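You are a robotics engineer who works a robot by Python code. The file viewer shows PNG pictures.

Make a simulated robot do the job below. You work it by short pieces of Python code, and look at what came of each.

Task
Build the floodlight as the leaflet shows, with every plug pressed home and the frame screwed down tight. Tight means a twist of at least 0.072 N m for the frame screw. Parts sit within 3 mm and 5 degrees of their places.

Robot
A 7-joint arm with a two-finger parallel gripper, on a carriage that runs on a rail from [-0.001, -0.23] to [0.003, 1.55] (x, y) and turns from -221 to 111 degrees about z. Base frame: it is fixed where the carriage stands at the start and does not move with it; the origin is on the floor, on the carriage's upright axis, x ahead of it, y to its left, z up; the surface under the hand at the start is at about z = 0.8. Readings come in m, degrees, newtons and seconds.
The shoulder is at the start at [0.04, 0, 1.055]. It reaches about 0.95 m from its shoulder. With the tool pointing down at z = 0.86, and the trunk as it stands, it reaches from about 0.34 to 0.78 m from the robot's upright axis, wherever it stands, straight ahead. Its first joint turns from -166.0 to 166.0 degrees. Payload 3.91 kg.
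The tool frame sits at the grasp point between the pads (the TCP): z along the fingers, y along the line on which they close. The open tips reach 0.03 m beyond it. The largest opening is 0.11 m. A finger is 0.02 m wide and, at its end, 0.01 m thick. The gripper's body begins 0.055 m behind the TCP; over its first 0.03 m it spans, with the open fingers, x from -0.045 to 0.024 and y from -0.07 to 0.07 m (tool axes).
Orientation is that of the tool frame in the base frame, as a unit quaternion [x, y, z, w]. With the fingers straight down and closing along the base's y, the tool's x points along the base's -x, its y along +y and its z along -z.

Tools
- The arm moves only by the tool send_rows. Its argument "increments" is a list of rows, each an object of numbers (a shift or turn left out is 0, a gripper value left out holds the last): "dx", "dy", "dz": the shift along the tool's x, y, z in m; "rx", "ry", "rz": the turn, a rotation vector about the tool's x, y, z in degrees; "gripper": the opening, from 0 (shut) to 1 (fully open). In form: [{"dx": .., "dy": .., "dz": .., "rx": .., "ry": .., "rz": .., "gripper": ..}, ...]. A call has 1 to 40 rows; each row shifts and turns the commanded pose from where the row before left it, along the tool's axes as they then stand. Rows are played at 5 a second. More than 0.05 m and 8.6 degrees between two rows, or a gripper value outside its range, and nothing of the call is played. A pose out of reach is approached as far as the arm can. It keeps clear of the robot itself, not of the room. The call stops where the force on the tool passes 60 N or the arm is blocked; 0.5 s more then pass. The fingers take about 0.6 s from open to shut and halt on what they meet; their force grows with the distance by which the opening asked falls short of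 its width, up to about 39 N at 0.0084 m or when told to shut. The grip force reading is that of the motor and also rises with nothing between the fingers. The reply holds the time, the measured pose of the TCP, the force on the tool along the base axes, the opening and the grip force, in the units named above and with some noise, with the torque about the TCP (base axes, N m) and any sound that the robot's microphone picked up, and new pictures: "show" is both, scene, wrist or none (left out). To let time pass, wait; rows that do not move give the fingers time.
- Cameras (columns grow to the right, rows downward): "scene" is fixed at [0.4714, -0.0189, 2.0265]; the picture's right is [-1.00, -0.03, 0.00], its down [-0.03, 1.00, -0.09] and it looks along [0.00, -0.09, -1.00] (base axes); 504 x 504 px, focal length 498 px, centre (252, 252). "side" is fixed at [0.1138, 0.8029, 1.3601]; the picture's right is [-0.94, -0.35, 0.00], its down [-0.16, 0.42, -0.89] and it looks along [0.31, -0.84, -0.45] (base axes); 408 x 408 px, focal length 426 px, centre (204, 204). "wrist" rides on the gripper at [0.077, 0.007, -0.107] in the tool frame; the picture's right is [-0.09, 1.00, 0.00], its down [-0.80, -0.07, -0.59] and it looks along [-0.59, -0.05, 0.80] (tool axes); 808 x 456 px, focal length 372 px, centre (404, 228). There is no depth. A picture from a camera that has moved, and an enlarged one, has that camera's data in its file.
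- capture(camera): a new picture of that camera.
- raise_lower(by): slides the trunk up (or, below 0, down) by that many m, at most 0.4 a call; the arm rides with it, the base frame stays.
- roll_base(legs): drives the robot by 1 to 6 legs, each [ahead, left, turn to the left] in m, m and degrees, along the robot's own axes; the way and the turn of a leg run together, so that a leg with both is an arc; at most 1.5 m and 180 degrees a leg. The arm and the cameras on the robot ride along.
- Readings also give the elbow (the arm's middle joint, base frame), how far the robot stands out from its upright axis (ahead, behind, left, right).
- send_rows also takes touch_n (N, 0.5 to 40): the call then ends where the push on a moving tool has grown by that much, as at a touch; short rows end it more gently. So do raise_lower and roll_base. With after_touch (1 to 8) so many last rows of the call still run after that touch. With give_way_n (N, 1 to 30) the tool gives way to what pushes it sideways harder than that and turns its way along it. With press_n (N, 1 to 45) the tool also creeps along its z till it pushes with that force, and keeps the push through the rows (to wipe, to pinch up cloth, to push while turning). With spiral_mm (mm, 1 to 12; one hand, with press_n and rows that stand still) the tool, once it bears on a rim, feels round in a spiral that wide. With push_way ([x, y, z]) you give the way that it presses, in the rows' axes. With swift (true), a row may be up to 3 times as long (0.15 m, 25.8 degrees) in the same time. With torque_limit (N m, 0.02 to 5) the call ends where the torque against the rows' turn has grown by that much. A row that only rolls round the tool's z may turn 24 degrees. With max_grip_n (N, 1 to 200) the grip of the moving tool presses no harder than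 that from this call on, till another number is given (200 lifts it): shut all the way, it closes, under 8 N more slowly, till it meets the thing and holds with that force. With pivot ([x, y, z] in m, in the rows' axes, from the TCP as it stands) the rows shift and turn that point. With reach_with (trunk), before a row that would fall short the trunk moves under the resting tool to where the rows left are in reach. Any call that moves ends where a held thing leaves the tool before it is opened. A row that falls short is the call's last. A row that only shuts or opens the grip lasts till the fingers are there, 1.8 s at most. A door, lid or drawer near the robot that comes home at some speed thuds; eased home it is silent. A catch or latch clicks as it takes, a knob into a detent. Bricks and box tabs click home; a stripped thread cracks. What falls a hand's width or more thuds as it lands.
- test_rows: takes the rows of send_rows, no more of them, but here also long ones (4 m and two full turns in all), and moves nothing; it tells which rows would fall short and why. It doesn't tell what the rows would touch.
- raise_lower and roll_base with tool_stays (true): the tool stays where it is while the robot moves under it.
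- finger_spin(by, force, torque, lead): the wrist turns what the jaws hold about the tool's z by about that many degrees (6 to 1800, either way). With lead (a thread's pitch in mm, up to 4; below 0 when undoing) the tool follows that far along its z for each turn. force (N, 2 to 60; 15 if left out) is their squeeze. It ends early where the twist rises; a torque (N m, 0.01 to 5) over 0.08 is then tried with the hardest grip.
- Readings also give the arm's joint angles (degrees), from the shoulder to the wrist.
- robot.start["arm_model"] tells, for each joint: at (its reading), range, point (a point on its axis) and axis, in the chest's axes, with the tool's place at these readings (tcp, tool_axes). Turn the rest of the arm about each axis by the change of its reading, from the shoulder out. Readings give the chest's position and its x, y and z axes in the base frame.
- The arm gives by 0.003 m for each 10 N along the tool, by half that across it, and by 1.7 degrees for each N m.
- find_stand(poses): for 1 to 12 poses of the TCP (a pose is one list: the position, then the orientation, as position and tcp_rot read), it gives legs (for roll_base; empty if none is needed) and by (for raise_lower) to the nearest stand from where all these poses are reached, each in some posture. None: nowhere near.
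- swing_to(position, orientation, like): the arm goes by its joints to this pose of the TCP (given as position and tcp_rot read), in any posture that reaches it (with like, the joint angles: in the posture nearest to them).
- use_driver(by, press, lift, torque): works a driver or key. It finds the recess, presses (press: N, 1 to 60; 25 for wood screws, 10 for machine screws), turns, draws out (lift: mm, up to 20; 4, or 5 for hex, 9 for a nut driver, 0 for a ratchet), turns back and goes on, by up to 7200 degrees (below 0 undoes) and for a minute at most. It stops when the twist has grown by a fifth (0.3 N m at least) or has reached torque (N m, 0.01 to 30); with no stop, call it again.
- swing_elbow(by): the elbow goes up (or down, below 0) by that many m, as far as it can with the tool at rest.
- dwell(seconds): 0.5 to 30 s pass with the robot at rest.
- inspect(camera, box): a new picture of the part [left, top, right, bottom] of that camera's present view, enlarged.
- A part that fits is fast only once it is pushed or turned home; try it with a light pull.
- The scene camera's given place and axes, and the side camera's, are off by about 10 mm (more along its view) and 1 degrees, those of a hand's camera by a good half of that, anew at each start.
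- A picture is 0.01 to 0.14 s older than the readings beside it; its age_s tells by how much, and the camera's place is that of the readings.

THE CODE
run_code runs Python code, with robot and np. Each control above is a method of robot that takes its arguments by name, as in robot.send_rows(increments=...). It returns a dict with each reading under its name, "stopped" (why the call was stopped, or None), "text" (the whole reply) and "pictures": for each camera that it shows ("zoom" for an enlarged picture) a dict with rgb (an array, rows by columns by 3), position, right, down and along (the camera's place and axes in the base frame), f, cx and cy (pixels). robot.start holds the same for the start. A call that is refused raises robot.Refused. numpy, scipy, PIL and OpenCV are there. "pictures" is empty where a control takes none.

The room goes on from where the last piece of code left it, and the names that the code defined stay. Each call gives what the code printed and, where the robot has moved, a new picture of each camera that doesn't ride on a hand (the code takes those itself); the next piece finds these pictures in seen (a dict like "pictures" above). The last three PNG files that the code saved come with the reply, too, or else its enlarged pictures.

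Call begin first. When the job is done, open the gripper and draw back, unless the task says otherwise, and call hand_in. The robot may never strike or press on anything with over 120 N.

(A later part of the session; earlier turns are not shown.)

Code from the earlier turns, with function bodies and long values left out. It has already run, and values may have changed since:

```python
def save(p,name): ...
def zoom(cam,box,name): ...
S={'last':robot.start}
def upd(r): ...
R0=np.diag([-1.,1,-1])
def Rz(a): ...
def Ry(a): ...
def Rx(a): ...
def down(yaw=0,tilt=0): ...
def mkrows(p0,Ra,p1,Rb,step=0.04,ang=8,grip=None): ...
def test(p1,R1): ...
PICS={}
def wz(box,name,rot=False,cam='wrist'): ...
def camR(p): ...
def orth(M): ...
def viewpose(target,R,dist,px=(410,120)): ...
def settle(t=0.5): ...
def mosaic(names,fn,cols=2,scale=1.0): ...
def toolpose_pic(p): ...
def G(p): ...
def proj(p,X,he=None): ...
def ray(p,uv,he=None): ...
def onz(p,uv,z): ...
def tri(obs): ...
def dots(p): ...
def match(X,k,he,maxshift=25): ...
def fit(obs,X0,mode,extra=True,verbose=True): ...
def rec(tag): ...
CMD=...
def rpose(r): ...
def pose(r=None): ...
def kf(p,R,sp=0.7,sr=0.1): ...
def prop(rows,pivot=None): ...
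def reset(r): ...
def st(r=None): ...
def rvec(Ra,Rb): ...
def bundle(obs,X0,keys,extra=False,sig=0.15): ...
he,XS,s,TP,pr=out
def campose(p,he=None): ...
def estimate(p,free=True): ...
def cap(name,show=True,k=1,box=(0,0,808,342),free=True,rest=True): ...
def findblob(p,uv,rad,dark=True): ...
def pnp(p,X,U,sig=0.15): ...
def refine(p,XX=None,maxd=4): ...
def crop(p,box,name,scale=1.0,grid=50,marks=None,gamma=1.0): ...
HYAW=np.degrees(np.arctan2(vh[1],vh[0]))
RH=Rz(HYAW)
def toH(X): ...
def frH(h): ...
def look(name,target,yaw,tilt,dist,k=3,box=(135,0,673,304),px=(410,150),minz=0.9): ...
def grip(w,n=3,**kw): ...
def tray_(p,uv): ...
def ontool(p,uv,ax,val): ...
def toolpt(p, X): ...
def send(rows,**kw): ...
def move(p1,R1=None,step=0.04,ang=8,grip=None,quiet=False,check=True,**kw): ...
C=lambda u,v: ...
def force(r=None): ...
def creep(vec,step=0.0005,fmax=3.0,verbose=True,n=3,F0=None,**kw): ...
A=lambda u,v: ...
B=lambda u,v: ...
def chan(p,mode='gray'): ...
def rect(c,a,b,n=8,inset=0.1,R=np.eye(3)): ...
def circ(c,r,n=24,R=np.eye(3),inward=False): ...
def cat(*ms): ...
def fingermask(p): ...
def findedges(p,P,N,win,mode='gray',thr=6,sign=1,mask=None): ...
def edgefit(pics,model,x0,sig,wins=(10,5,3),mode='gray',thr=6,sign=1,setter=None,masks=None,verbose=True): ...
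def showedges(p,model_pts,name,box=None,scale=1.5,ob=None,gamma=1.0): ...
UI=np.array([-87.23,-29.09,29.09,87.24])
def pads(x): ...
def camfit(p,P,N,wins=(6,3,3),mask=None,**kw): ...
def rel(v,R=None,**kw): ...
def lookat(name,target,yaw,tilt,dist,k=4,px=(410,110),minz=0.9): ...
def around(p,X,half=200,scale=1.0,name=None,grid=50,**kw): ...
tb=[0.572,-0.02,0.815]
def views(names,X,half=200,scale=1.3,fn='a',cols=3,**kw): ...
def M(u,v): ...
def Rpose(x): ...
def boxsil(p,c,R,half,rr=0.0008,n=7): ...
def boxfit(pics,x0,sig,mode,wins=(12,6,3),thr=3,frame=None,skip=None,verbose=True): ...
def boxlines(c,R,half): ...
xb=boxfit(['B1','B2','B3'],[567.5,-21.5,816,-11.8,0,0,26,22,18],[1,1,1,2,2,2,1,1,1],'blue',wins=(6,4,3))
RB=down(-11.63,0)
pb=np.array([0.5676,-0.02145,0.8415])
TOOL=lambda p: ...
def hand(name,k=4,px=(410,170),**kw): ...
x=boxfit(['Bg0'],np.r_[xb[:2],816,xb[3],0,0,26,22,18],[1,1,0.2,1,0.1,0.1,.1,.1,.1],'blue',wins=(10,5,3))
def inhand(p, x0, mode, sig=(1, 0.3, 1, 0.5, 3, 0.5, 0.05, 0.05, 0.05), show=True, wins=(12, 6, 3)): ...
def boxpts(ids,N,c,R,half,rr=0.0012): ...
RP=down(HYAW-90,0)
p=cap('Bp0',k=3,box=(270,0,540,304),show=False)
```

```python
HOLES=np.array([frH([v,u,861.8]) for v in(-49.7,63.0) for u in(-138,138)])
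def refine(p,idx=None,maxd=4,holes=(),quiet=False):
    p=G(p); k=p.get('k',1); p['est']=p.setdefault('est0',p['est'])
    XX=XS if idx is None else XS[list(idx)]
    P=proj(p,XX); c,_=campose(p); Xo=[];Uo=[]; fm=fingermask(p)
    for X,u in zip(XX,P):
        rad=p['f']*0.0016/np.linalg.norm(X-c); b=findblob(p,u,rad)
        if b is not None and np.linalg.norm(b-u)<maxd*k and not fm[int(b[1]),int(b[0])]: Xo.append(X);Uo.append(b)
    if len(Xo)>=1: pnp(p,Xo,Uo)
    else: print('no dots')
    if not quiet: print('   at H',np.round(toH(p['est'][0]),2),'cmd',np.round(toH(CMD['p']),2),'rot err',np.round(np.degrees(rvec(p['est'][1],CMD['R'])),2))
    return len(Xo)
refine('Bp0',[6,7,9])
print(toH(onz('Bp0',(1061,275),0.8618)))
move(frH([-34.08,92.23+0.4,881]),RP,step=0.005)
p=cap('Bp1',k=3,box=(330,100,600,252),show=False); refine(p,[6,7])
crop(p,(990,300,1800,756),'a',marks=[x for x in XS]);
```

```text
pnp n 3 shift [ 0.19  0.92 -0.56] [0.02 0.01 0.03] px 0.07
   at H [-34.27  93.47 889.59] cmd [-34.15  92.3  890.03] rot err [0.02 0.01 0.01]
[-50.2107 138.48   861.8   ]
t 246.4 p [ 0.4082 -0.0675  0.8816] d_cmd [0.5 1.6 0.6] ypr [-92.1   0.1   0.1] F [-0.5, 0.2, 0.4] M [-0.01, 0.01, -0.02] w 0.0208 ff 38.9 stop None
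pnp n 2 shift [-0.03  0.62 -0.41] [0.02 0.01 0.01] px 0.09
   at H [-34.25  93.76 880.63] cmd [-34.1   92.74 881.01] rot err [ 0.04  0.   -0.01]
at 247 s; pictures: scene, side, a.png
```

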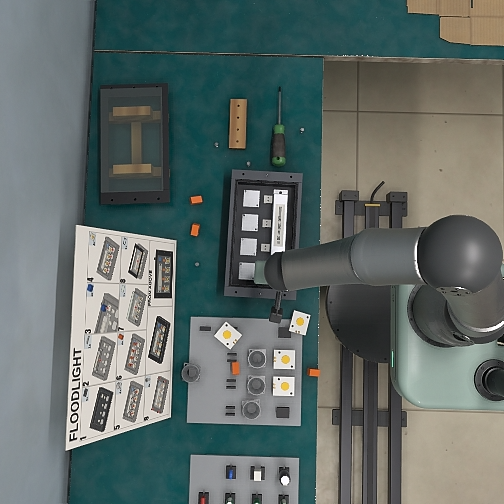

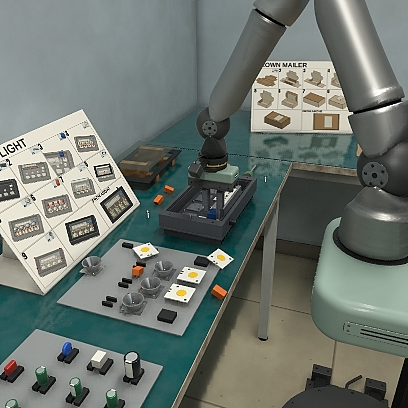

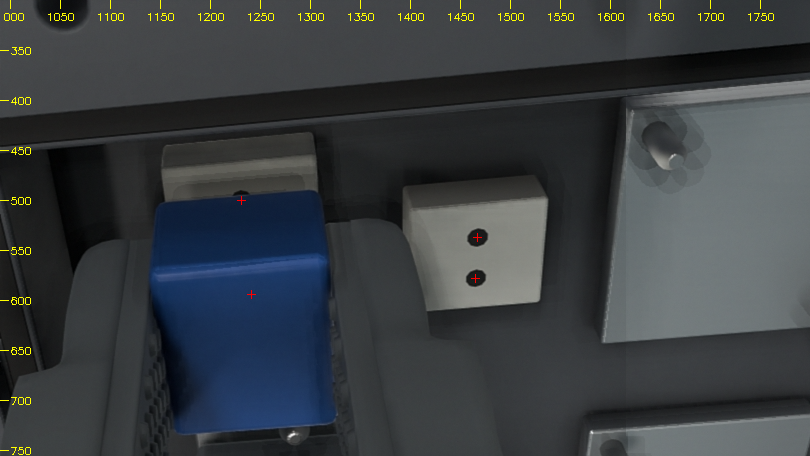

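```python
def relH(dv,du,dz,**kw): return move(CMD['p']+RH@np.array([dv,du,dz])/1000,quiet=True,**kw)
relH(0.15,-1.15,-2)
p=cap('Bp2',k=3,box=(330,100,600,252),show=False); refine(p,[6,7])
```

```text
pnp n 2 shift [ 0.16  0.53 -0.3 ] [0.02 0.   0.01] px 0.09
   at H [-34.13  92.59 878.36] cmd [-34.02  91.69 878.94] rot err [ 0.06 -0.03  0.01]
at 248 s; pictures: scene, side, 495_zoom.png, 496_zoom.png
```

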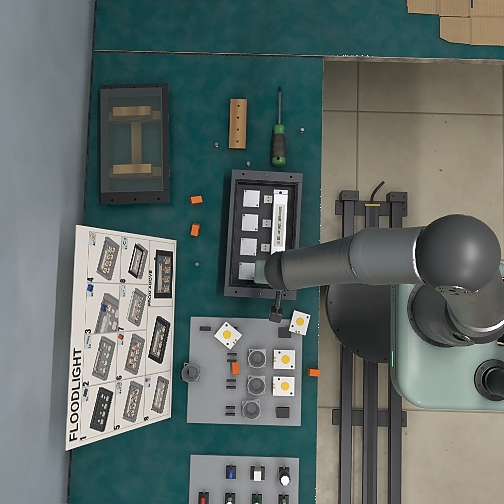

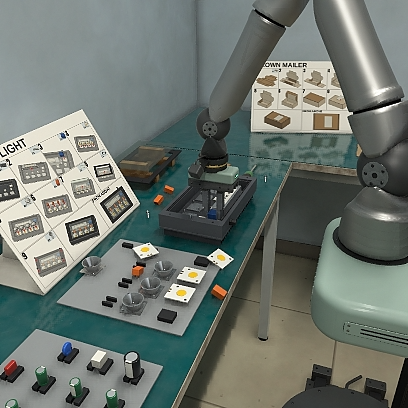

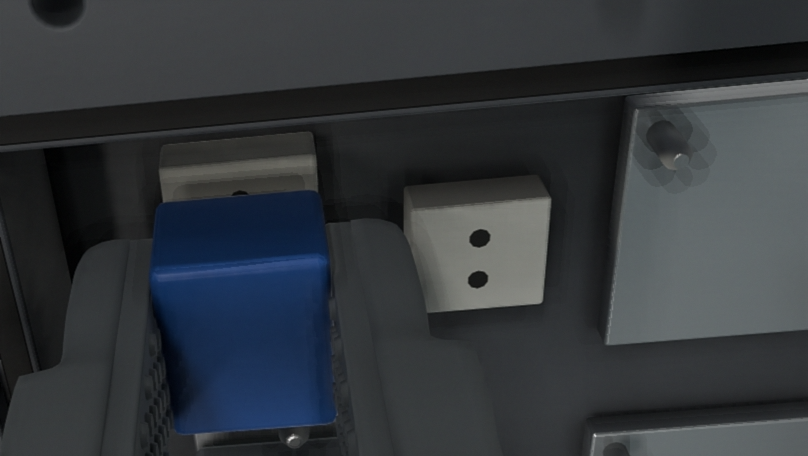

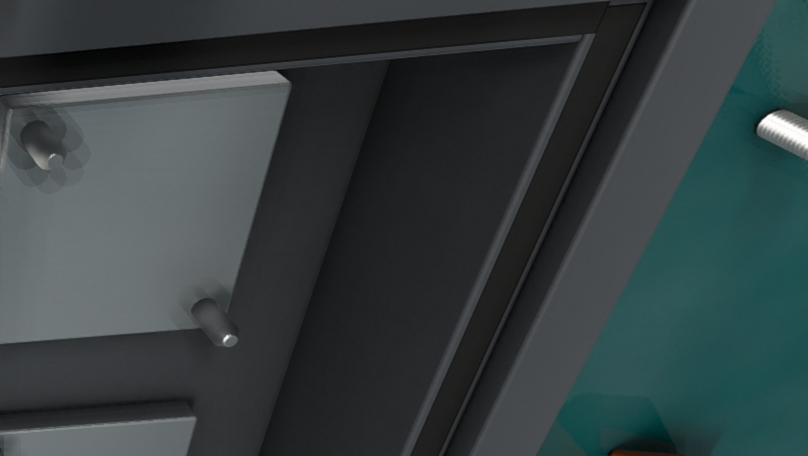

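```python
Fz0=force(settle(1.5))
hit,out=creep([0,0,-0.011],0.0007,8.0,F0=Fz0); st()
```

```text
cmd [407.7 -70.1 876.9] read [407.2 -68.5 876.6] F [ 0.2 -0.   1. ] M [0.03, -0.01, -0.01] w 0.0208 
  cmd [407.7 -70.1 876.2] read [407.2 -68.5 876.6] F [ 0.  -0.2  0.8] M [-0.02, 0.01, 0.02] w 0.0208 
  cmd [407.7 -70.1 875.5] read [407.2 -68.6 876.1] F [-0.2 -0.2  2.8] M [0.03, 0.0, 0.01] w 0.0208 
  cmd [407.7 -70.1 874.8] read [407.4 -70.3 875.9] F [ 0.3 -0.4  2.8] M [0.0, 0.02, 0.03] w 0.0208 
  cmd [407.7 -70.1 874.1] read [407.4 -70.6 875.4] F [-0.2 -0.4  4.7] M [-0.04, 0.05, 0.01] w 0.0208 
  cmd [407.7 -70.1 873.4] read [407.8 -69.6 875.3] F [ 0.3 -1.8  5.1] M [-0.1, 0.0, 0.04] w 0.0208 
  cmd [407.7 -70.1 872.7] read [407.8 -69.8 875.1] F [-0.3 -0.1  5.9] M [-0.03, 0.03, -0.01] w 0.0208 
  cmd [407.7 -70.1 872.1] read [408.4 -69.6 873.2] F [-0.4 -1.8  6.8] M [-0.08, 0.03, 0.03] w 0.0208 
  cmd [407.7 -70.1 871.4] read [408.4 -69.5 872.8] F [-0.4 -2.2  7.8] M [-0.05, -0.02, 0.02] w 0.0208 
t 259.3 p [ 0.4084 -0.0695  0.8728] d_cmd [0.7 0.6 1.4] ypr [-91.9  -0.2   0. ] F [-0.48, -2.22, 7.73] M [-0.05, -0.02, 0.02] w 0.0208 ff 38.6 stop None
at 259 s; pictures: scene, side
```

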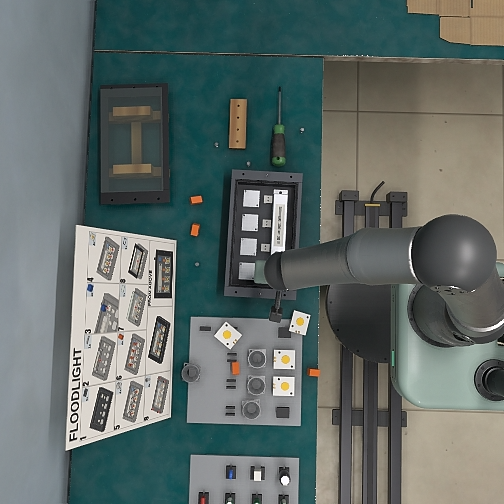

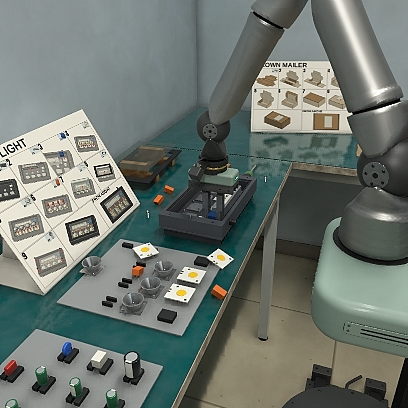

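```python
p=cap('Bp3',k=3,box=(330,100,599,252),show=False,free=False); refine(p,[6,7])
mosaic([crop(n,(1050,380,1600,756),None,1.4) for n in('Bp2','Bp3')],'a.png')
```

```text
pnp n 2 shift [-0.27  0.49 -0.45] [0.01 0.01 0.  ] px 0.07
   at H [-34.05  91.97 873.14] cmd [-34.02  91.69 871.37] rot err [-0.16 -0.04  0.09]
at 260 s; pictures: scene, side, a.png
```

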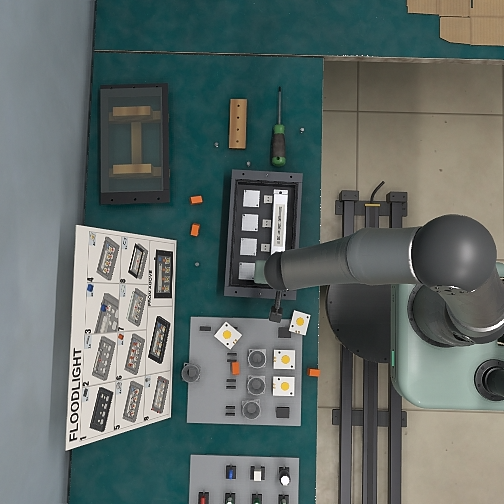

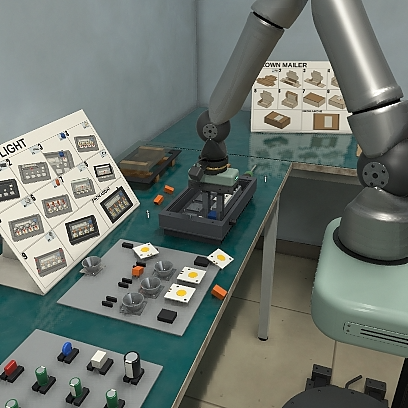

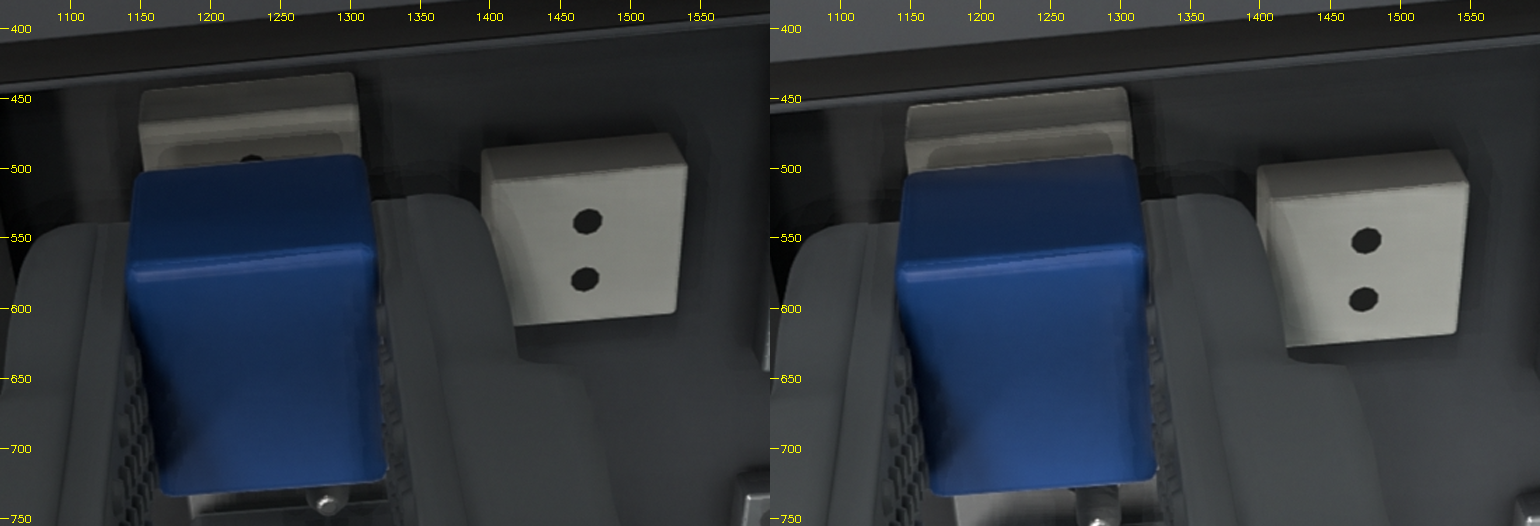

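```python
relH(0,-0.3,0)
hit,out=creep([0,0,-0.010],0.0007,26.0,F0=Fz0); st(); print(S['txt'])
p=cap('Bp4',k=3,box=(330,100,599,252),show=False,free=False); refine(p,[6,7])
mosaic([crop(n,(1050,380,1600,756),None,1.4) for n in('Bp3','Bp4')],'a.png')
```

```text
cmd [407.7 -70.4 870.7] read [407.4 -69.5 874.3] F [-0.5 -0.1  8.4] M [-0.01, 0.02, 0.02] w 0.0208 
  cmd [407.7 -70.4 870. ] read [408.8 -69.3 872.5] F [-0.4  0.2  9.9] M [0.0, 0.01, 0.0] w 0.0208 
  cmd [407.7 -70.4 869.4] read [408.8 -69.3 872.5] F [-0.5  0.2  9.8] M [0.0, 0.04, -0.01] w 0.0208 
  cmd [407.7 -70.4 868.7] read [408.6 -69.2 871.7] F [-0.3  0.1  8.2] M [0.0, 0.03, 0.0] w 0.0208 
  cmd [407.7 -70.4 868. ] read [406.9 -70.3 870.8] F [-0.3 -0.4  8. ] M [-0.02, 0.04, 0.03] w 0.0208 ['heard: snap']
  cmd [407.7 -70.4 867.4] read [406.9 -70.3 870.3] F [-0.4 -0.   8. ] M [0.0, 0.03, 0.0] w 0.0208 
  cmd [407.7 -70.4 866.7] read [408.4 -69.6 869. ] F [-0.4  0.  10.4] M [0.06, 0.01, -0.02] w 0.0208 
  cmd [407.7 -70.4 866. ] read [408.4 -69.6 869. ] F [-0.6  0.  11.7] M [0.02, 0.02, -0.02] w 0.0208 
  cmd [407.7 -70.4 865.4] read [408.4 -69.6 869. ] F [-0.8  0.1 14.6] M [0.01, 0.05, 0.03] w 0.0208 
  cmd [407.7 -70.4 864.7] read [408.4 -69.6 869. ] F [-0.8  0.  14.3] M [0.05, 0.04, 0.02] w 0.0208 
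  cmd [407.7 -70.4 864. ] read [408.4 -69.6 868.9] F [-1.3 -0.3 17.2] M [0.0, 0.08, 0.04] w 0.0208 
  cmd [407.7 -70.4 863.4] read [408.4 -69.6 868.9] F [-1.4 -0.  20. ] M [-0.02, 0.09, 0.01] w 0.0208 
  cmd [407.7 -70.4 862.7] read [408.4 -69.6 868.9] F [-1.8 -0.5 23.1] M [0.05, 0.1, 0.0] w 0.0208 
  cmd [407.7 -70.4 862. ] read [408.4 -69.6 868.9] F [-1.8 -0.3 22.9] M [0.02, 0.12, 0.01] w 0.0206 
  cmd [407.7 -70.4 861.4] read [408.4 -69.6 868.9] F [-2.2 -0.4 25.8] M [0.04, 0.08, 0.02] w 0.0206 
t 273.6 p [ 0.4084 -0.0696  0.8689] d_cmd [0.7 0.8 7.5] ypr [-91.9  -0.1  -0.1] F [-2.3, -0.35, 25.71] M [0.04, 0.08, 0.02] w 0.0206 ff 39.1 stop None
time: 273.6
position: [0.4084, -0.0696, 0.8689]
tcp_rot: [0.719, 0.695, -0.001, 0.0]
ft_force: [-1.0, 0.0, 25.2]
mean force: [-2.3, -0.35, 25.71]
moment: [0.04, 0.08, 0.02]
grip_width: 0.0206
finger_force: 39.1
joint angles: [28.3, 25.7, 19.9, 131.1, -20.0, 25.9, 99.8]
elbow: [0.2205, -0.0816, 1.3826]
joints allow a turn about the tool's z of: [150.0, -320.0]
trunk travel left (down, up): [-0.5, 0.09]
robot x, y, heading: [0.0016, 0.0008, 0.2]
stands out: [0.465, 0.209, 1.76, 0.44]
chest position: [-0.0011, 0.0012, 1.055]
chest axes: [[1.0, 0.0, 0.001], [0.0, 1.0, -0.0001], [-0.001, 0.0001, 1.0]]
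pnp n 2 shift [ 0.01 -0.22  0.02] [ 0. -0. -0.] px 0.12
   at H [-34.07  92.01 869.36] cmd [-34.02  91.39 861.37] rot err [-0.13  0.01  0.12]
at 274 s; pictures: scene, side, a.png
```

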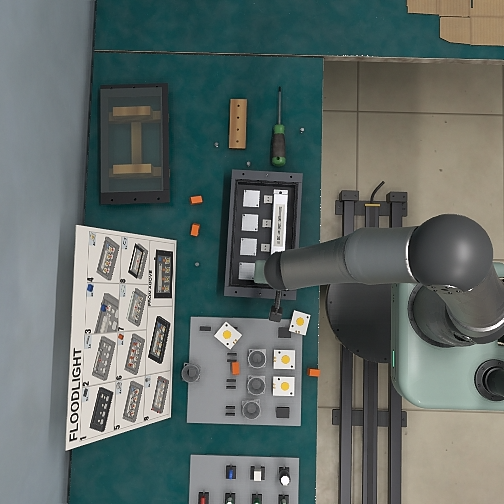

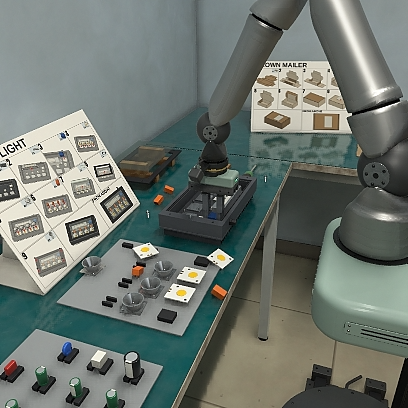

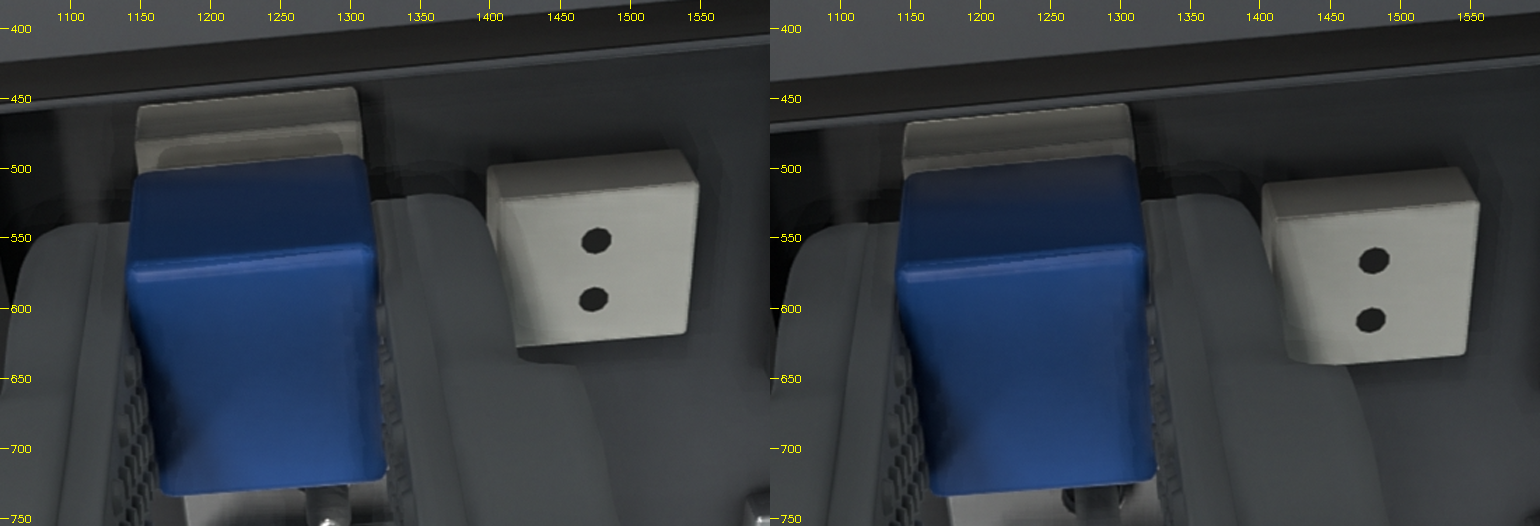

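```python
rel([0,0,0.007],step=0.002)
hit,out=creep([0,0,0.003],0.0005,2.0,F0=Fz0)
rel([0,0,-0.0006],quiet=True)
st(grip(0.027,n=4))
rel([0,0,0.025],step=0.006); rel([0,0,0.07],step=0.02)
grip(0.11)
move([0.41,0.03,0.99],down(-30,0))
p=look('L1a',[0.385,0.14,0.815],0,-20,0.26,k=3,box=(135,0,673,304))
crop(p,(400,0,2020,912),'a',grid=100);
```

```text
t 275.1 p [ 0.4084 -0.0696  0.8689] d_cmd [0.7 0.8 0.5] ypr [-91.9  -0.1  -0.1] F [-1.3, 0.0, 7.9] M [0.01, 0.05, 0.02] w 0.0206 ff 38.9 stop None
  cmd [407.7 -70.4 868.9] read [408.4 -69.6 868.9] F [-0.3 -0.4  5. ] M [-0.03, 0.03, 0.05] w 0.0206 
t 278.1 p [ 0.4084 -0.0696  0.8691] d_cmd [0.7 0.8 0.8] ypr [-91.9  -0.1  -0.1] F [0.25, -0.11, 0.19] M [0.0, 0.0, 0.03] w 0.0267 ff 0.0 stop None
t 279.5 p [ 0.4077 -0.0706  0.8915] d_cmd [ 0.  -0.2 -1.8] ypr [-91.9  -0.1  -0.1] F [0.7, 0.2, 0.7] M [0.0, -0.02, 0.0] w 0.0267 ff 0.1 stop None
t 280.7 p [ 0.4067 -0.0692  0.962 ] d_cmd [-1.   1.2 -1.3] ypr [-91.9  -0.1  -0.1] F [0.3, -0.3, 0.5] M [0.0, -0.01, 0.03] w 0.0267 ff 0.1 stop None
t 284.1 p [0.409  0.0314 0.9881] d_cmd [-1.   1.4 -1.9] ypr [-29.8  -0.1   0.1] F [-0.5, 0.2, 0.3] M [-0.02, 0.01, 0.01] w 0.1101 ff 0.0 stop None
L1a [0.405 0.142 0.952] [19.7, 32.6, 47.5, 113.8, -16.3, 62.8, 36.7]
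at 286 s; pictures: scene, side, a.png
```

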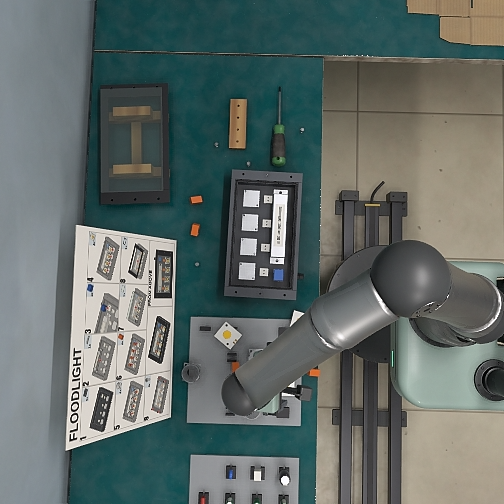

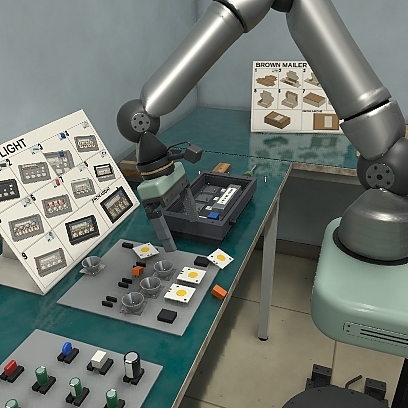

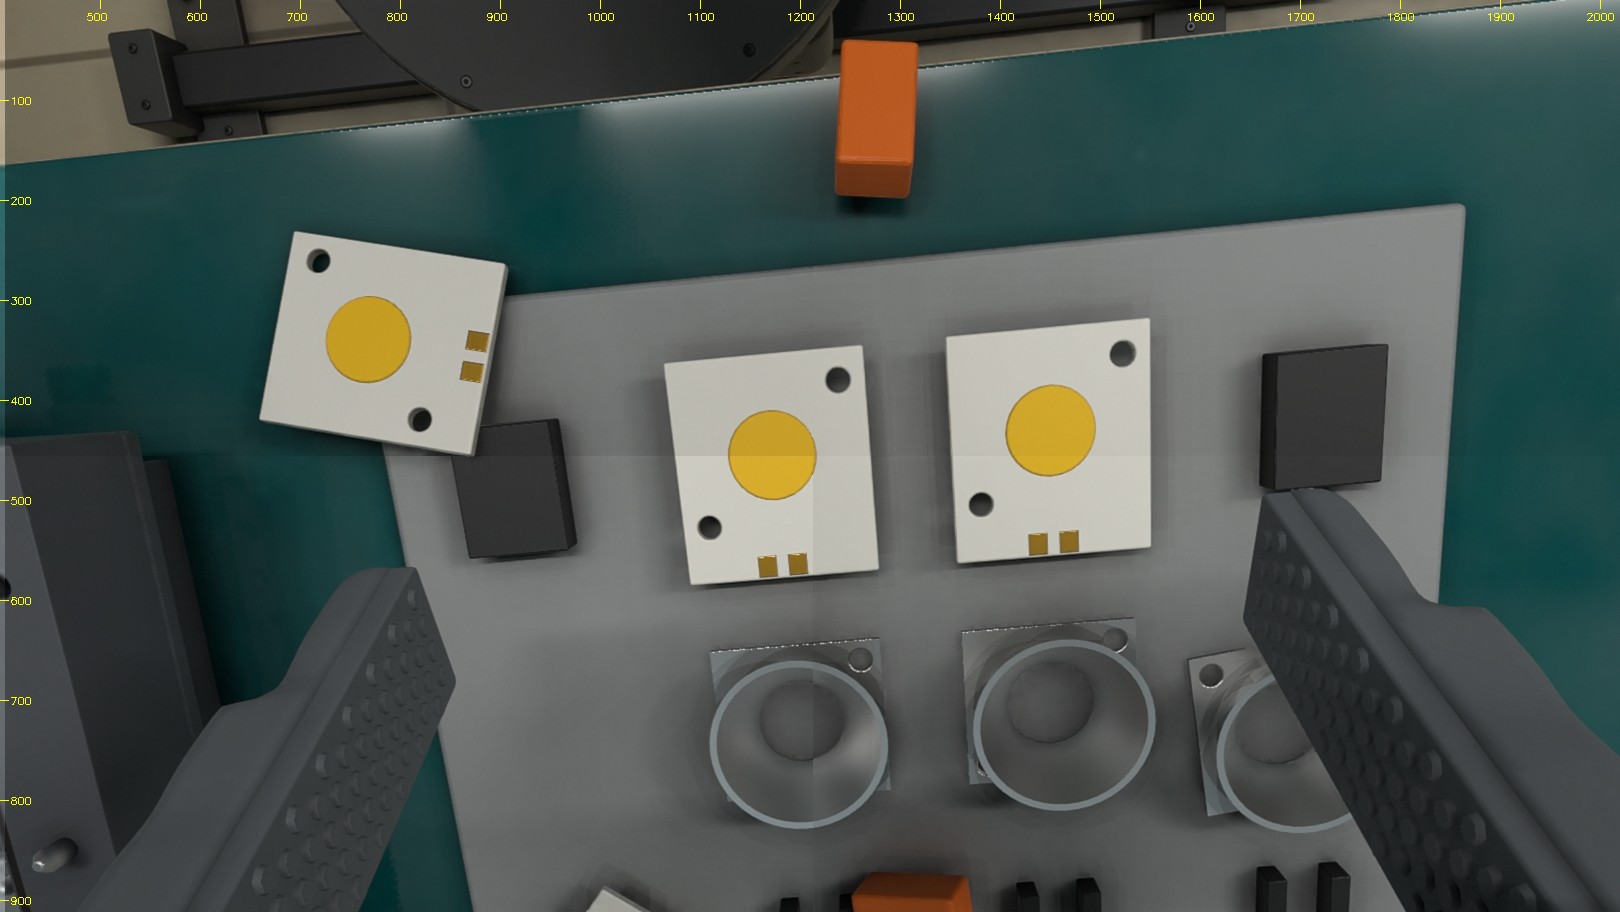

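```python
def board_local():
    m=[circ([0,0,0],0.009,24,inward=True),circ([-0.015,0.016,0],0.0026,12,inward=True),circ([0.015,-0.016,0],0.0026,12,inward=True),rect([0.003,0,0],0.025,0.022,6)]
    return cat(*m)
BL=board_local()
def placed(L,x,frame=None):
    c,R=np.array(x[:3])/1000,Rpose(x)
    if frame: o,Rf=frame; c,R=o+Rf@c,Rf@R
    return c+L[0]@R.T,L[1]@R.T
def handframe(p): return (G(p)['est'][0],G(p)['est'][1]@R0.T)
def boardfit(pics,x0,sig=(1,1,0.3,1,0.3,0.3),wins=(10,5,3),frame=None):
    return edgefit(pics,lambda x:placed(BL,x,frame),x0,sig,wins,mode='min',thr=8)
xL1=boardfit(['L1a'],[384.8,127.8,816.3,0,0,0],(1,1,0.1,1,0.1,0.1))
xL2=boardfit(['L1a'],[385.1,190.1,816.3,0,0,0],(1,1,0.1,1,0.1,0.1))
boardfit(['L1a','T1','T2'],xL1,(1,1,1,1,1,1));boardfit(['L1a','T1','T2'],xL2,(1,1,1,1,1,1))
print(onz('L1a',(1242,195),0.8),onz('L1a',(1230,77),0.7996),onz('L1a',(400,165),0.7996))
showedges('L1a',placed(BL,xL1)[0],'a',scale=2.5)
move([0.40,0.128,0.96],down(0,0)); print(S['txt'].split('\n')[9:11])
test([0.387,0.128,0.93],down(-179,0)); test([0.387,0.128,0.93],down(179,0));
```

```text
edgefit n 48 of 72 inl 35 med|r| 0.74 x [385.367 127.195 816.332  -0.214  -0.006  -0.005]
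edgefit n 46 of 72 inl 35 med|r| 0.71 x [385.555 189.76  816.328  -0.12   -0.004   0.006]
edgefit n 123 of 216 inl 99 med|r| 0.5 x [385.175 127.293 817.114  -0.117  -2.655  -0.18 ]
edgefit n 126 of 216 inl 94 med|r| 0.39 x [385.459 189.621 816.726  -0.268  -0.503   1.512]
[0.3305 0.1475 0.8   ] [0.3063 0.1469 0.7996] [ 0.3054 -0.0448  0.7996]
t 287.1 p [0.399  0.1296 0.9584] d_cmd [-1.   1.6 -1.6] ypr [-0.1  0.   0. ] F [-0.7, 0.3, 0.2] M [0.01, 0.03, -0.01] w 0.1101 ff 0.0 stop None
["joints allow a turn about the tool's z of: [150.0, -250.0]", 'trunk travel left (down, up): [-0.501, 0.089]']
every row is in reach
every row is in reach
at 287 s; pictures: scene, side, a.png
```

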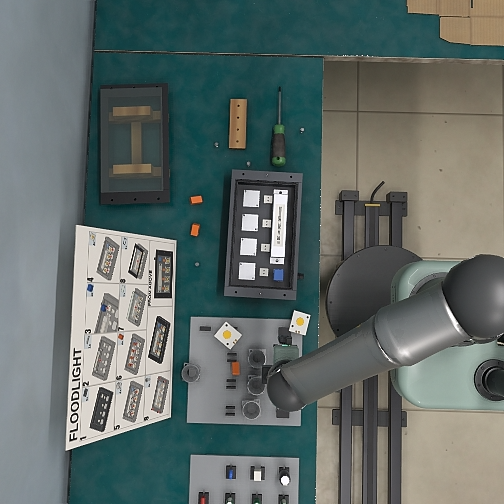

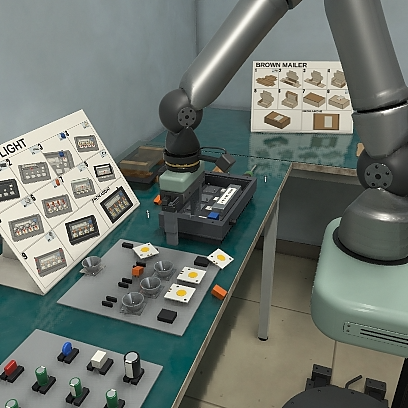

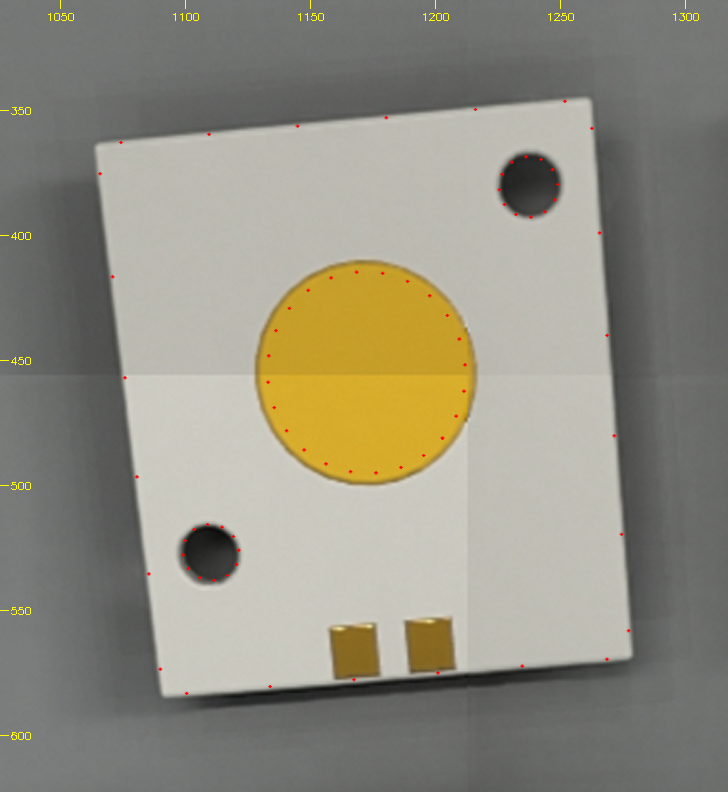

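```python
def board_local():
    m=[circ([0,0,0],0.0100,24,inward=True),circ([-0.015,0.016,0],0.0028,12,inward=True),circ([0.015,-0.016,0],0.0028,12,inward=True),rect([0.003,0,0],0.025,0.022,6)]
    return cat(*m)
BL=board_local()
def loosen(): CMD['vp']=max(CMD['vp'],1.0); CMD['vr']=max(CMD['vr'],0.1**2); S['kf_at']=None
def send(rows,**kw):
    r=upd(robot.send_rows(increments=rows,**kw)); S['txt']=r['text']
    if r.get('heard'): print('   heard',r['heard'])
    if r['stopped'] or any(k in kw for k in('press_n','give_way_n','spiral_mm','pivot')): reset(r)
    else:
        prop(rows); p,R=rpose(r)
        Fm=np.linalg.norm(r['ft_force'])
        if np.linalg.norm(p-CMD['p'])>0.005+Fm*0.0004 or np.degrees(np.linalg.norm(rvec(R,CMD['R'])))>2.0 or 'short' in r['text']:
            print('!! off the command',np.round((p-CMD['p'])*1000,1),np.round(np.degrees(rvec(R,CMD['R'])),1),r['text'].split('\n')[-3:]); reset(r); r['short']=True
        elif Fm>4.5: CMD['vp']=max(CMD['vp'],0.8**2)
        elif Fm<2.0 and S.get('autokf',True) and np.linalg.norm(S.get('kf_r',np.zeros(3))-CMD['p'])>0.008:
            CMD['vp']+=0.07**2; CMD['vr']+=0.01**2; kf(p,R,0.9,0.2); S['kf_r']=CMD['p'].copy()
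    return r
loosen()
def yawto(P,yaw,tilt=0,**kw):
    """go to P turning about the vertical by the long or short way, as the unwrapped yaw says"""
    y0=S['yaw']; p0=CMD['p'].copy(); n=int(max(1,np.ceil(abs(yaw-y0)/95)))
    for i in range(1,n+1): r=move(p0+(np.array(P)-p0)*i/n,down(y0+(yaw-y0)*i/n,tilt if i==n else 0),**kw)
    S['yaw']=yaw; return r
S['yaw']=0
yawto([0.387,0.1275,0.92],179.8,grip=0.052/0.11); print(S['last']['joint angles'])
move([0.387,0.1275,0.875],step=0.015)
p=hand('Lg0',k=3,px=(410,130))
x=boardfit([p],xL1,(1,1,0.2,1,0.1,0.1)); print(p['est'][0],CMD['p'])
showedges(p,placed(BL,x)[0],'a',scale=1.5);
```

```text
t 289.9 p [0.3945 0.1283 0.9378] d_cmd [ 0.4  0.2 -1. ] ypr [89.7 -0.2  0. ] F [-0.5, 0.8, -1.2] M [-0.02, -0.01, 0.01] w 0.052 ff 0.2 stop None
t 292.8 p [0.3853 0.1275 0.9191] d_cmd [-1.1 -0.  -0.6] ypr [179.8   0.2  -0. ] F [0.3, 0.3, -0.4] M [-0.02, -0.01, 0.0] w 0.052 ff 0.0 stop None
[42.4, 48.5, 79.5, 131.1, -61.0, 57.4, -103.7]
t 293.7 p [0.3861 0.1277 0.8736] d_cmd [-0.7  0.1 -1. ] ypr [179.8   0.1  -0. ] F [-0.9, 0.1, -0.7] M [0.0, 0.02, 0.0] w 0.052 ff 0.1 stop None
edgefit n 69 of 72 inl 67 med|r| 0.23 x [384.813 127.834 817.367  -0.233  -0.      0.003]
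[0.3864 0.1275 0.874 ] [0.3865 0.1275 0.8742]
at 294 s; pictures: scene, side, a.png
```

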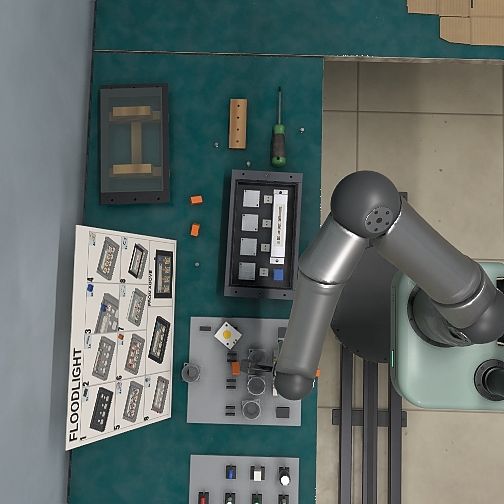

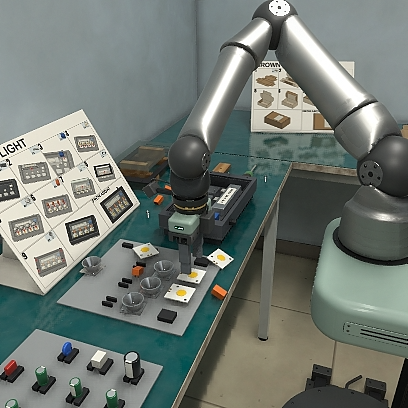

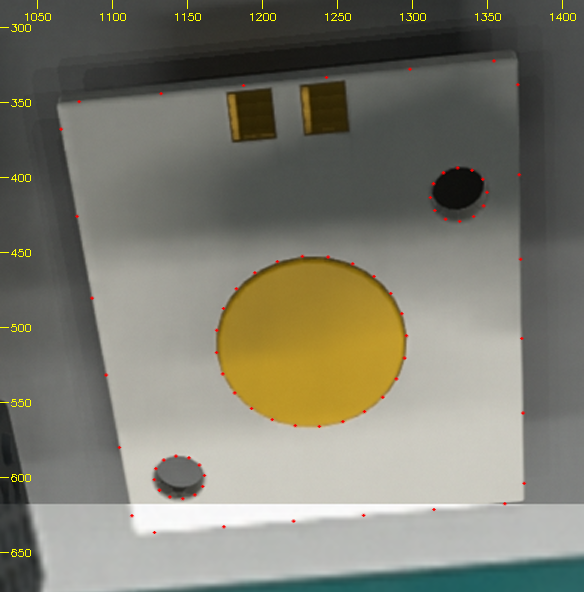

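```python
def towards(p,Xw,Rw=None,**kw):
    """move so that the true tool (as estimated in picture p) ends at Xw"""
    p=G(p); off=p['est'][0]-p['cmd'] if 'cmd' in p else p['est'][0]-CMD['p']
    return move(np.array(Xw)-off,Rw,**kw)
def pickboard(p,x,depth=25.4,a=2.0,force_=15,flip=True):
    Rb=Rpose(x); Rt=Rb@Rz(180 if flip else 0)@R0
    X=x[:3]/1000+Rb@np.array([a,0,depth])/1000
    towards(p,X+Rb@[0,0,0.008],Rt,step=0.01,quiet=True)
    hit,_=creep(Rb@[0,0,-0.008],0.002,3.0,verbose=True)
    if hit: raise Exception('touched')
    st(grip(0.0,n=7,max_grip_n=force_))
pickboard('Lg0',x)
rel([0,0,0.015],step=0.004); rel([0,0,0.04],step=0.015)
p=hand('Lg1',k=3,px=(410,160))
xh=boardfit([p],[2,0,-25.4,180,0,0],(1,0.5,1,1,1,1),frame=handframe(p))
showedges(p,placed(BL,xh,handframe(p))[0],'a',scale=1.5);
```

```text
cmd [386.9 127.9 843.2] read [387.1 127.2 842.5] F [-0.2 -0.3  0.1] M [0.01, -0.02, -0.01] w 0.052 
t 302.0 p [0.3871 0.1272 0.8425] d_cmd [ 0.2 -0.7 -0.7] ypr [179.8   0.1  -0. ] F [0.07, 0.05, -0.05] M [0.01, 0.01, 0.0] w 0.0434 ff 12.6 stop None
t 303.1 p [0.3887 0.128  0.858 ] d_cmd [ 1.8  0.1 -0.2] ypr [179.8   0.1  -0. ] F [-0.6, -0.6, -0.6] M [0.0, 0.0, 0.0] w 0.0434 ff 12.9 stop None
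t 304.2 p [0.3892 0.1277 0.8988] d_cmd [ 2.  -0.2  0.5] ypr [179.8   0.1  -0. ] F [-0.6, 0.7, -0.6] M [0.02, 0.03, -0.03] w 0.0434 ff 12.7 stop None
edgefit n 45 of 72 inl 40 med|r| 0.23 x [  2.882  -0.045 -25.622 179.744  -0.08   -0.152]
at 305 s; pictures: scene, side, a.png
```

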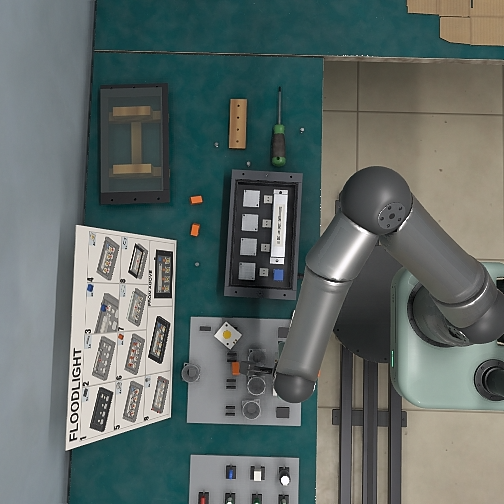

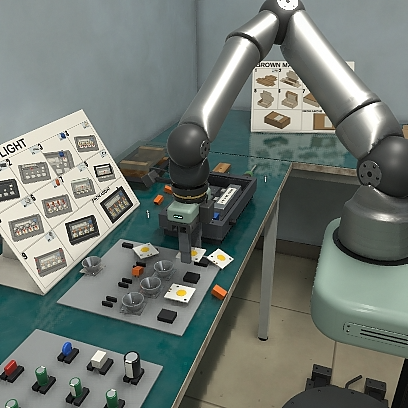

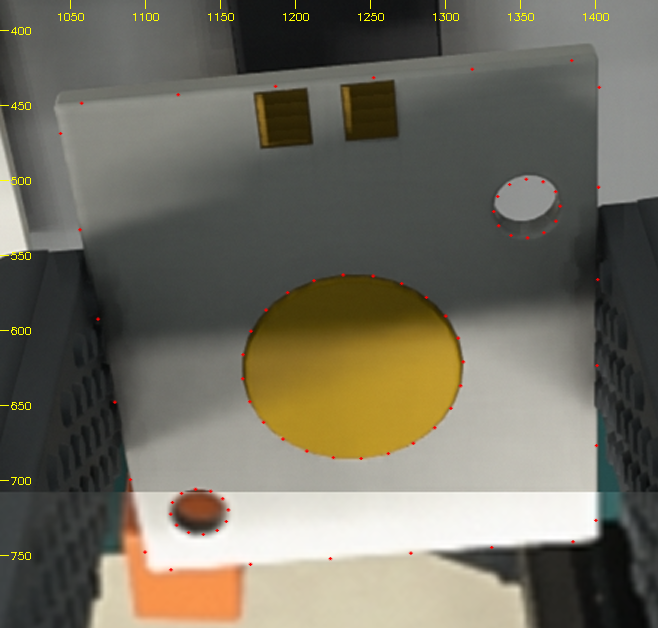

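```python
def board_local():
    m=[circ([0,0,0.0002],0.0100,16,inward=True),circ([-0.015,0.016,0],0.0028,12,inward=True),circ([0.015,-0.016,0],0.0028,12,inward=True),rect([0.003,0,0],0.025,0.022,6)]
    return cat(*m)
BL=board_local()
xh=boardfit(['Lg1'],xh,(1,0.5,1,1,1,1),frame=handframe('Lg1'))
def toolfor(xh,Xw,Rw):
    """tool pose that puts the held thing (hand-frame pose xh) at Xw, Rw"""
    Rf=Rw@Rpose(xh).T; return np.array(Xw)-Rf@np.array(xh[:3])/1000, Rf@R0
def overboard(i,h): return toolfor(xh,frH([40.05,UI[i],835.1+h]),Rz(HYAW+180))
rel([0,0,0.05],step=0.02,quiet=True)
P,Rt=overboard(0,85)
yawto(P,HYAW,step=0.03,ang=7); print(S['last']['joint angles'])
P,Rt=overboard(0,35); move(P,Rt,step=0.015)
p=cap('Lp0',k=3,box=(275,40,544,192),show=False); refine(p)
crop(p,(700,0,1800,900),'a',marks=[x for x in XS]);
```

```text
edgefit n 37 of 64 inl 31 med|r| 0.31 x [  2.913  -0.056 -25.808 179.781   0.108   0.013]
t 308.8 p [ 0.4306 -0.06    0.9474] d_cmd [0.6 1.6 0.3] ypr [88.9  0.2 -0. ] F [0.0, 0.2, 0.0] M [-0.02, -0.01, -0.01] w 0.0434 ff 12.1 stop None
t 311.9 p [ 0.4732 -0.2488  0.945 ] d_cmd [ 0.7  2.4 -0.8] ypr [-2.1  0.3 -0. ] F [0.2, -0.1, 0.0] M [-0.02, -0.02, 0.01] w 0.0434 ff 12.7 stop None
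[61.9, 35.3, 42.2, 105.1, -29.8, 51.6, -3.6]
t 313.2 p [ 0.4737 -0.2509  0.8962] d_cmd [1.2 0.4 0.3] ypr [-1.9  0.2 -0. ] F [-0.2, -0.6, -0.2] M [0.01, 0.01, 0.0] w 0.0434 ff 12.7 stop None
pnp n 6 shift [-0.44 -0.23 -0.74] [ 0.02  0.   -0.01] px 0.14
   at H [ 37.15 -87.37 895.04] cmd [ 37.4  -87.14 895.88] rot err [-0.03  0.12 -0.04]
at 314 s; pictures: scene, side, a.png
```

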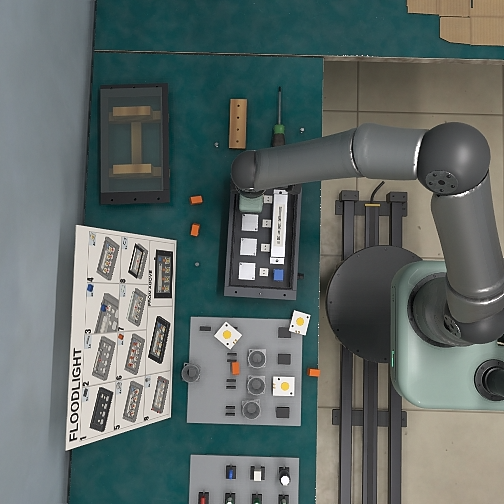

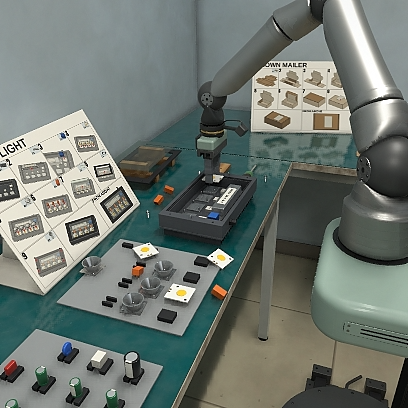

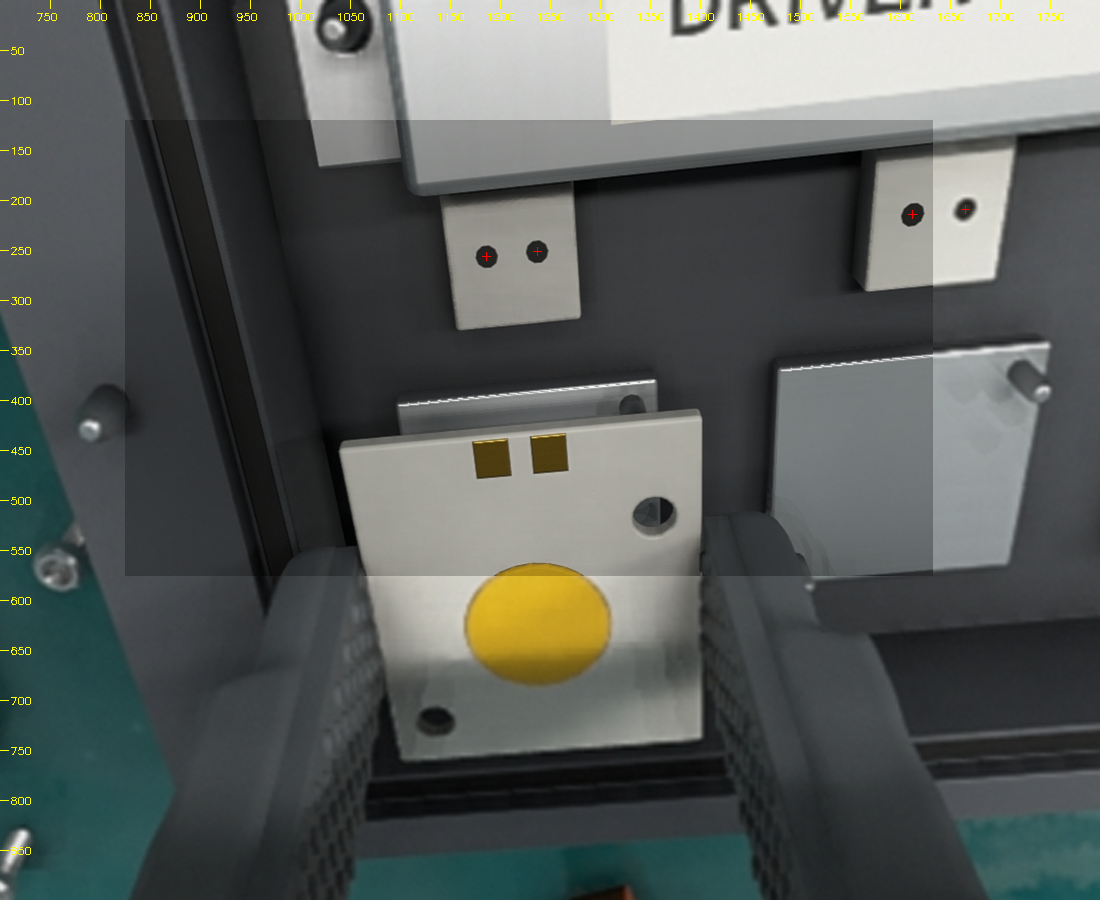

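```python
def servo(P,Rt,name,box,k=3,idx=None,tol=0.00025,tries=3,step=0.006,fit=None):
    """bring the true tool to P by the socket holes"""
    for t in range(tries):
        off=S.get('off',np.zeros(3))
        move(np.array(P)-off,Rt,step=step,quiet=True,check=False)
        p=cap(name,k=k,box=box,show=False)
        if fit: fit(p)
        elif refine(p,idx,quiet=True)<1: raise Exception('no fix')
        S['off']=p['est'][0]-CMD['p']; e=p['est'][0]-P
        print('   err H',np.round(e@RH*1000,2),'off',np.round(S['off']*1000,2),'rot',np.round(np.degrees(rvec(p['est'][1],Rt)),2))
        if np.linalg.norm(e[:2])<tol: break
    return p
S['off']=PICS['Lp0']['est'][0]-CMD['p']
P,Rt=overboard(0,11); p=servo(P,Rt,'Lp1',(275,60,544,212))
hit,out=creep([0,0,-0.013],0.001,3.0); print('top at',toH(CMD['p']+S['off'])[2]+xh[2])
p=hand('Lp2',k=3,px=(410,170),free=False)
mosaic([crop(n,(850,180,1650,800),None) for n in('Lp1','Lp2')],'a.png')
```

```text
pnp n 6 shift [ 0.04 -0.3  -0.99] [ 0.03 -0.01  0.04] px 0.12
   err H [ 0.47 -0.15 -0.26] off [ 0.12 -0.36 -1.04] rot [-0.01  0.15 -0.03]
pnp n 6 shift [ 0.24 -0.37 -1.11] [ 0.03 -0.02  0.04] px 0.13
   err H [ 0.5  -0.14 -0.26] off [ 0.61 -0.52 -1.3 ] rot [-0.    0.15 -0.03]
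pnp n 6 shift [ 0.05 -0.28 -0.52] [ 0.03 -0.01  0.01] px 0.12
   err H [-0.53 -0.18  0.69] off [ 0.07 -0.68 -0.62] rot [-0.    0.14 -0.05]
  cmd [ 471.8 -250.8  863.1] read [ 472.1 -250.5  862.1] F [ 0.3 -0.5 -0.6] M [0.0, 0.06, 0.0] w 0.0434 
  cmd [ 471.8 -250.8  861.1] read [ 472.1 -250.5  861.6] F [-0.2 -0.1  2.4] M [-0.02, 0.02, 0.04] w 0.0434 
  cmd [ 471.8 -250.8  860.1] read [ 472.1 -250.5  861.6] F [-0.3 -0.   5. ] M [0.0, 0.01, -0.02] w 0.0434 
top at 833.7005644608356
at 330 s; pictures: scene, side, a.png
```

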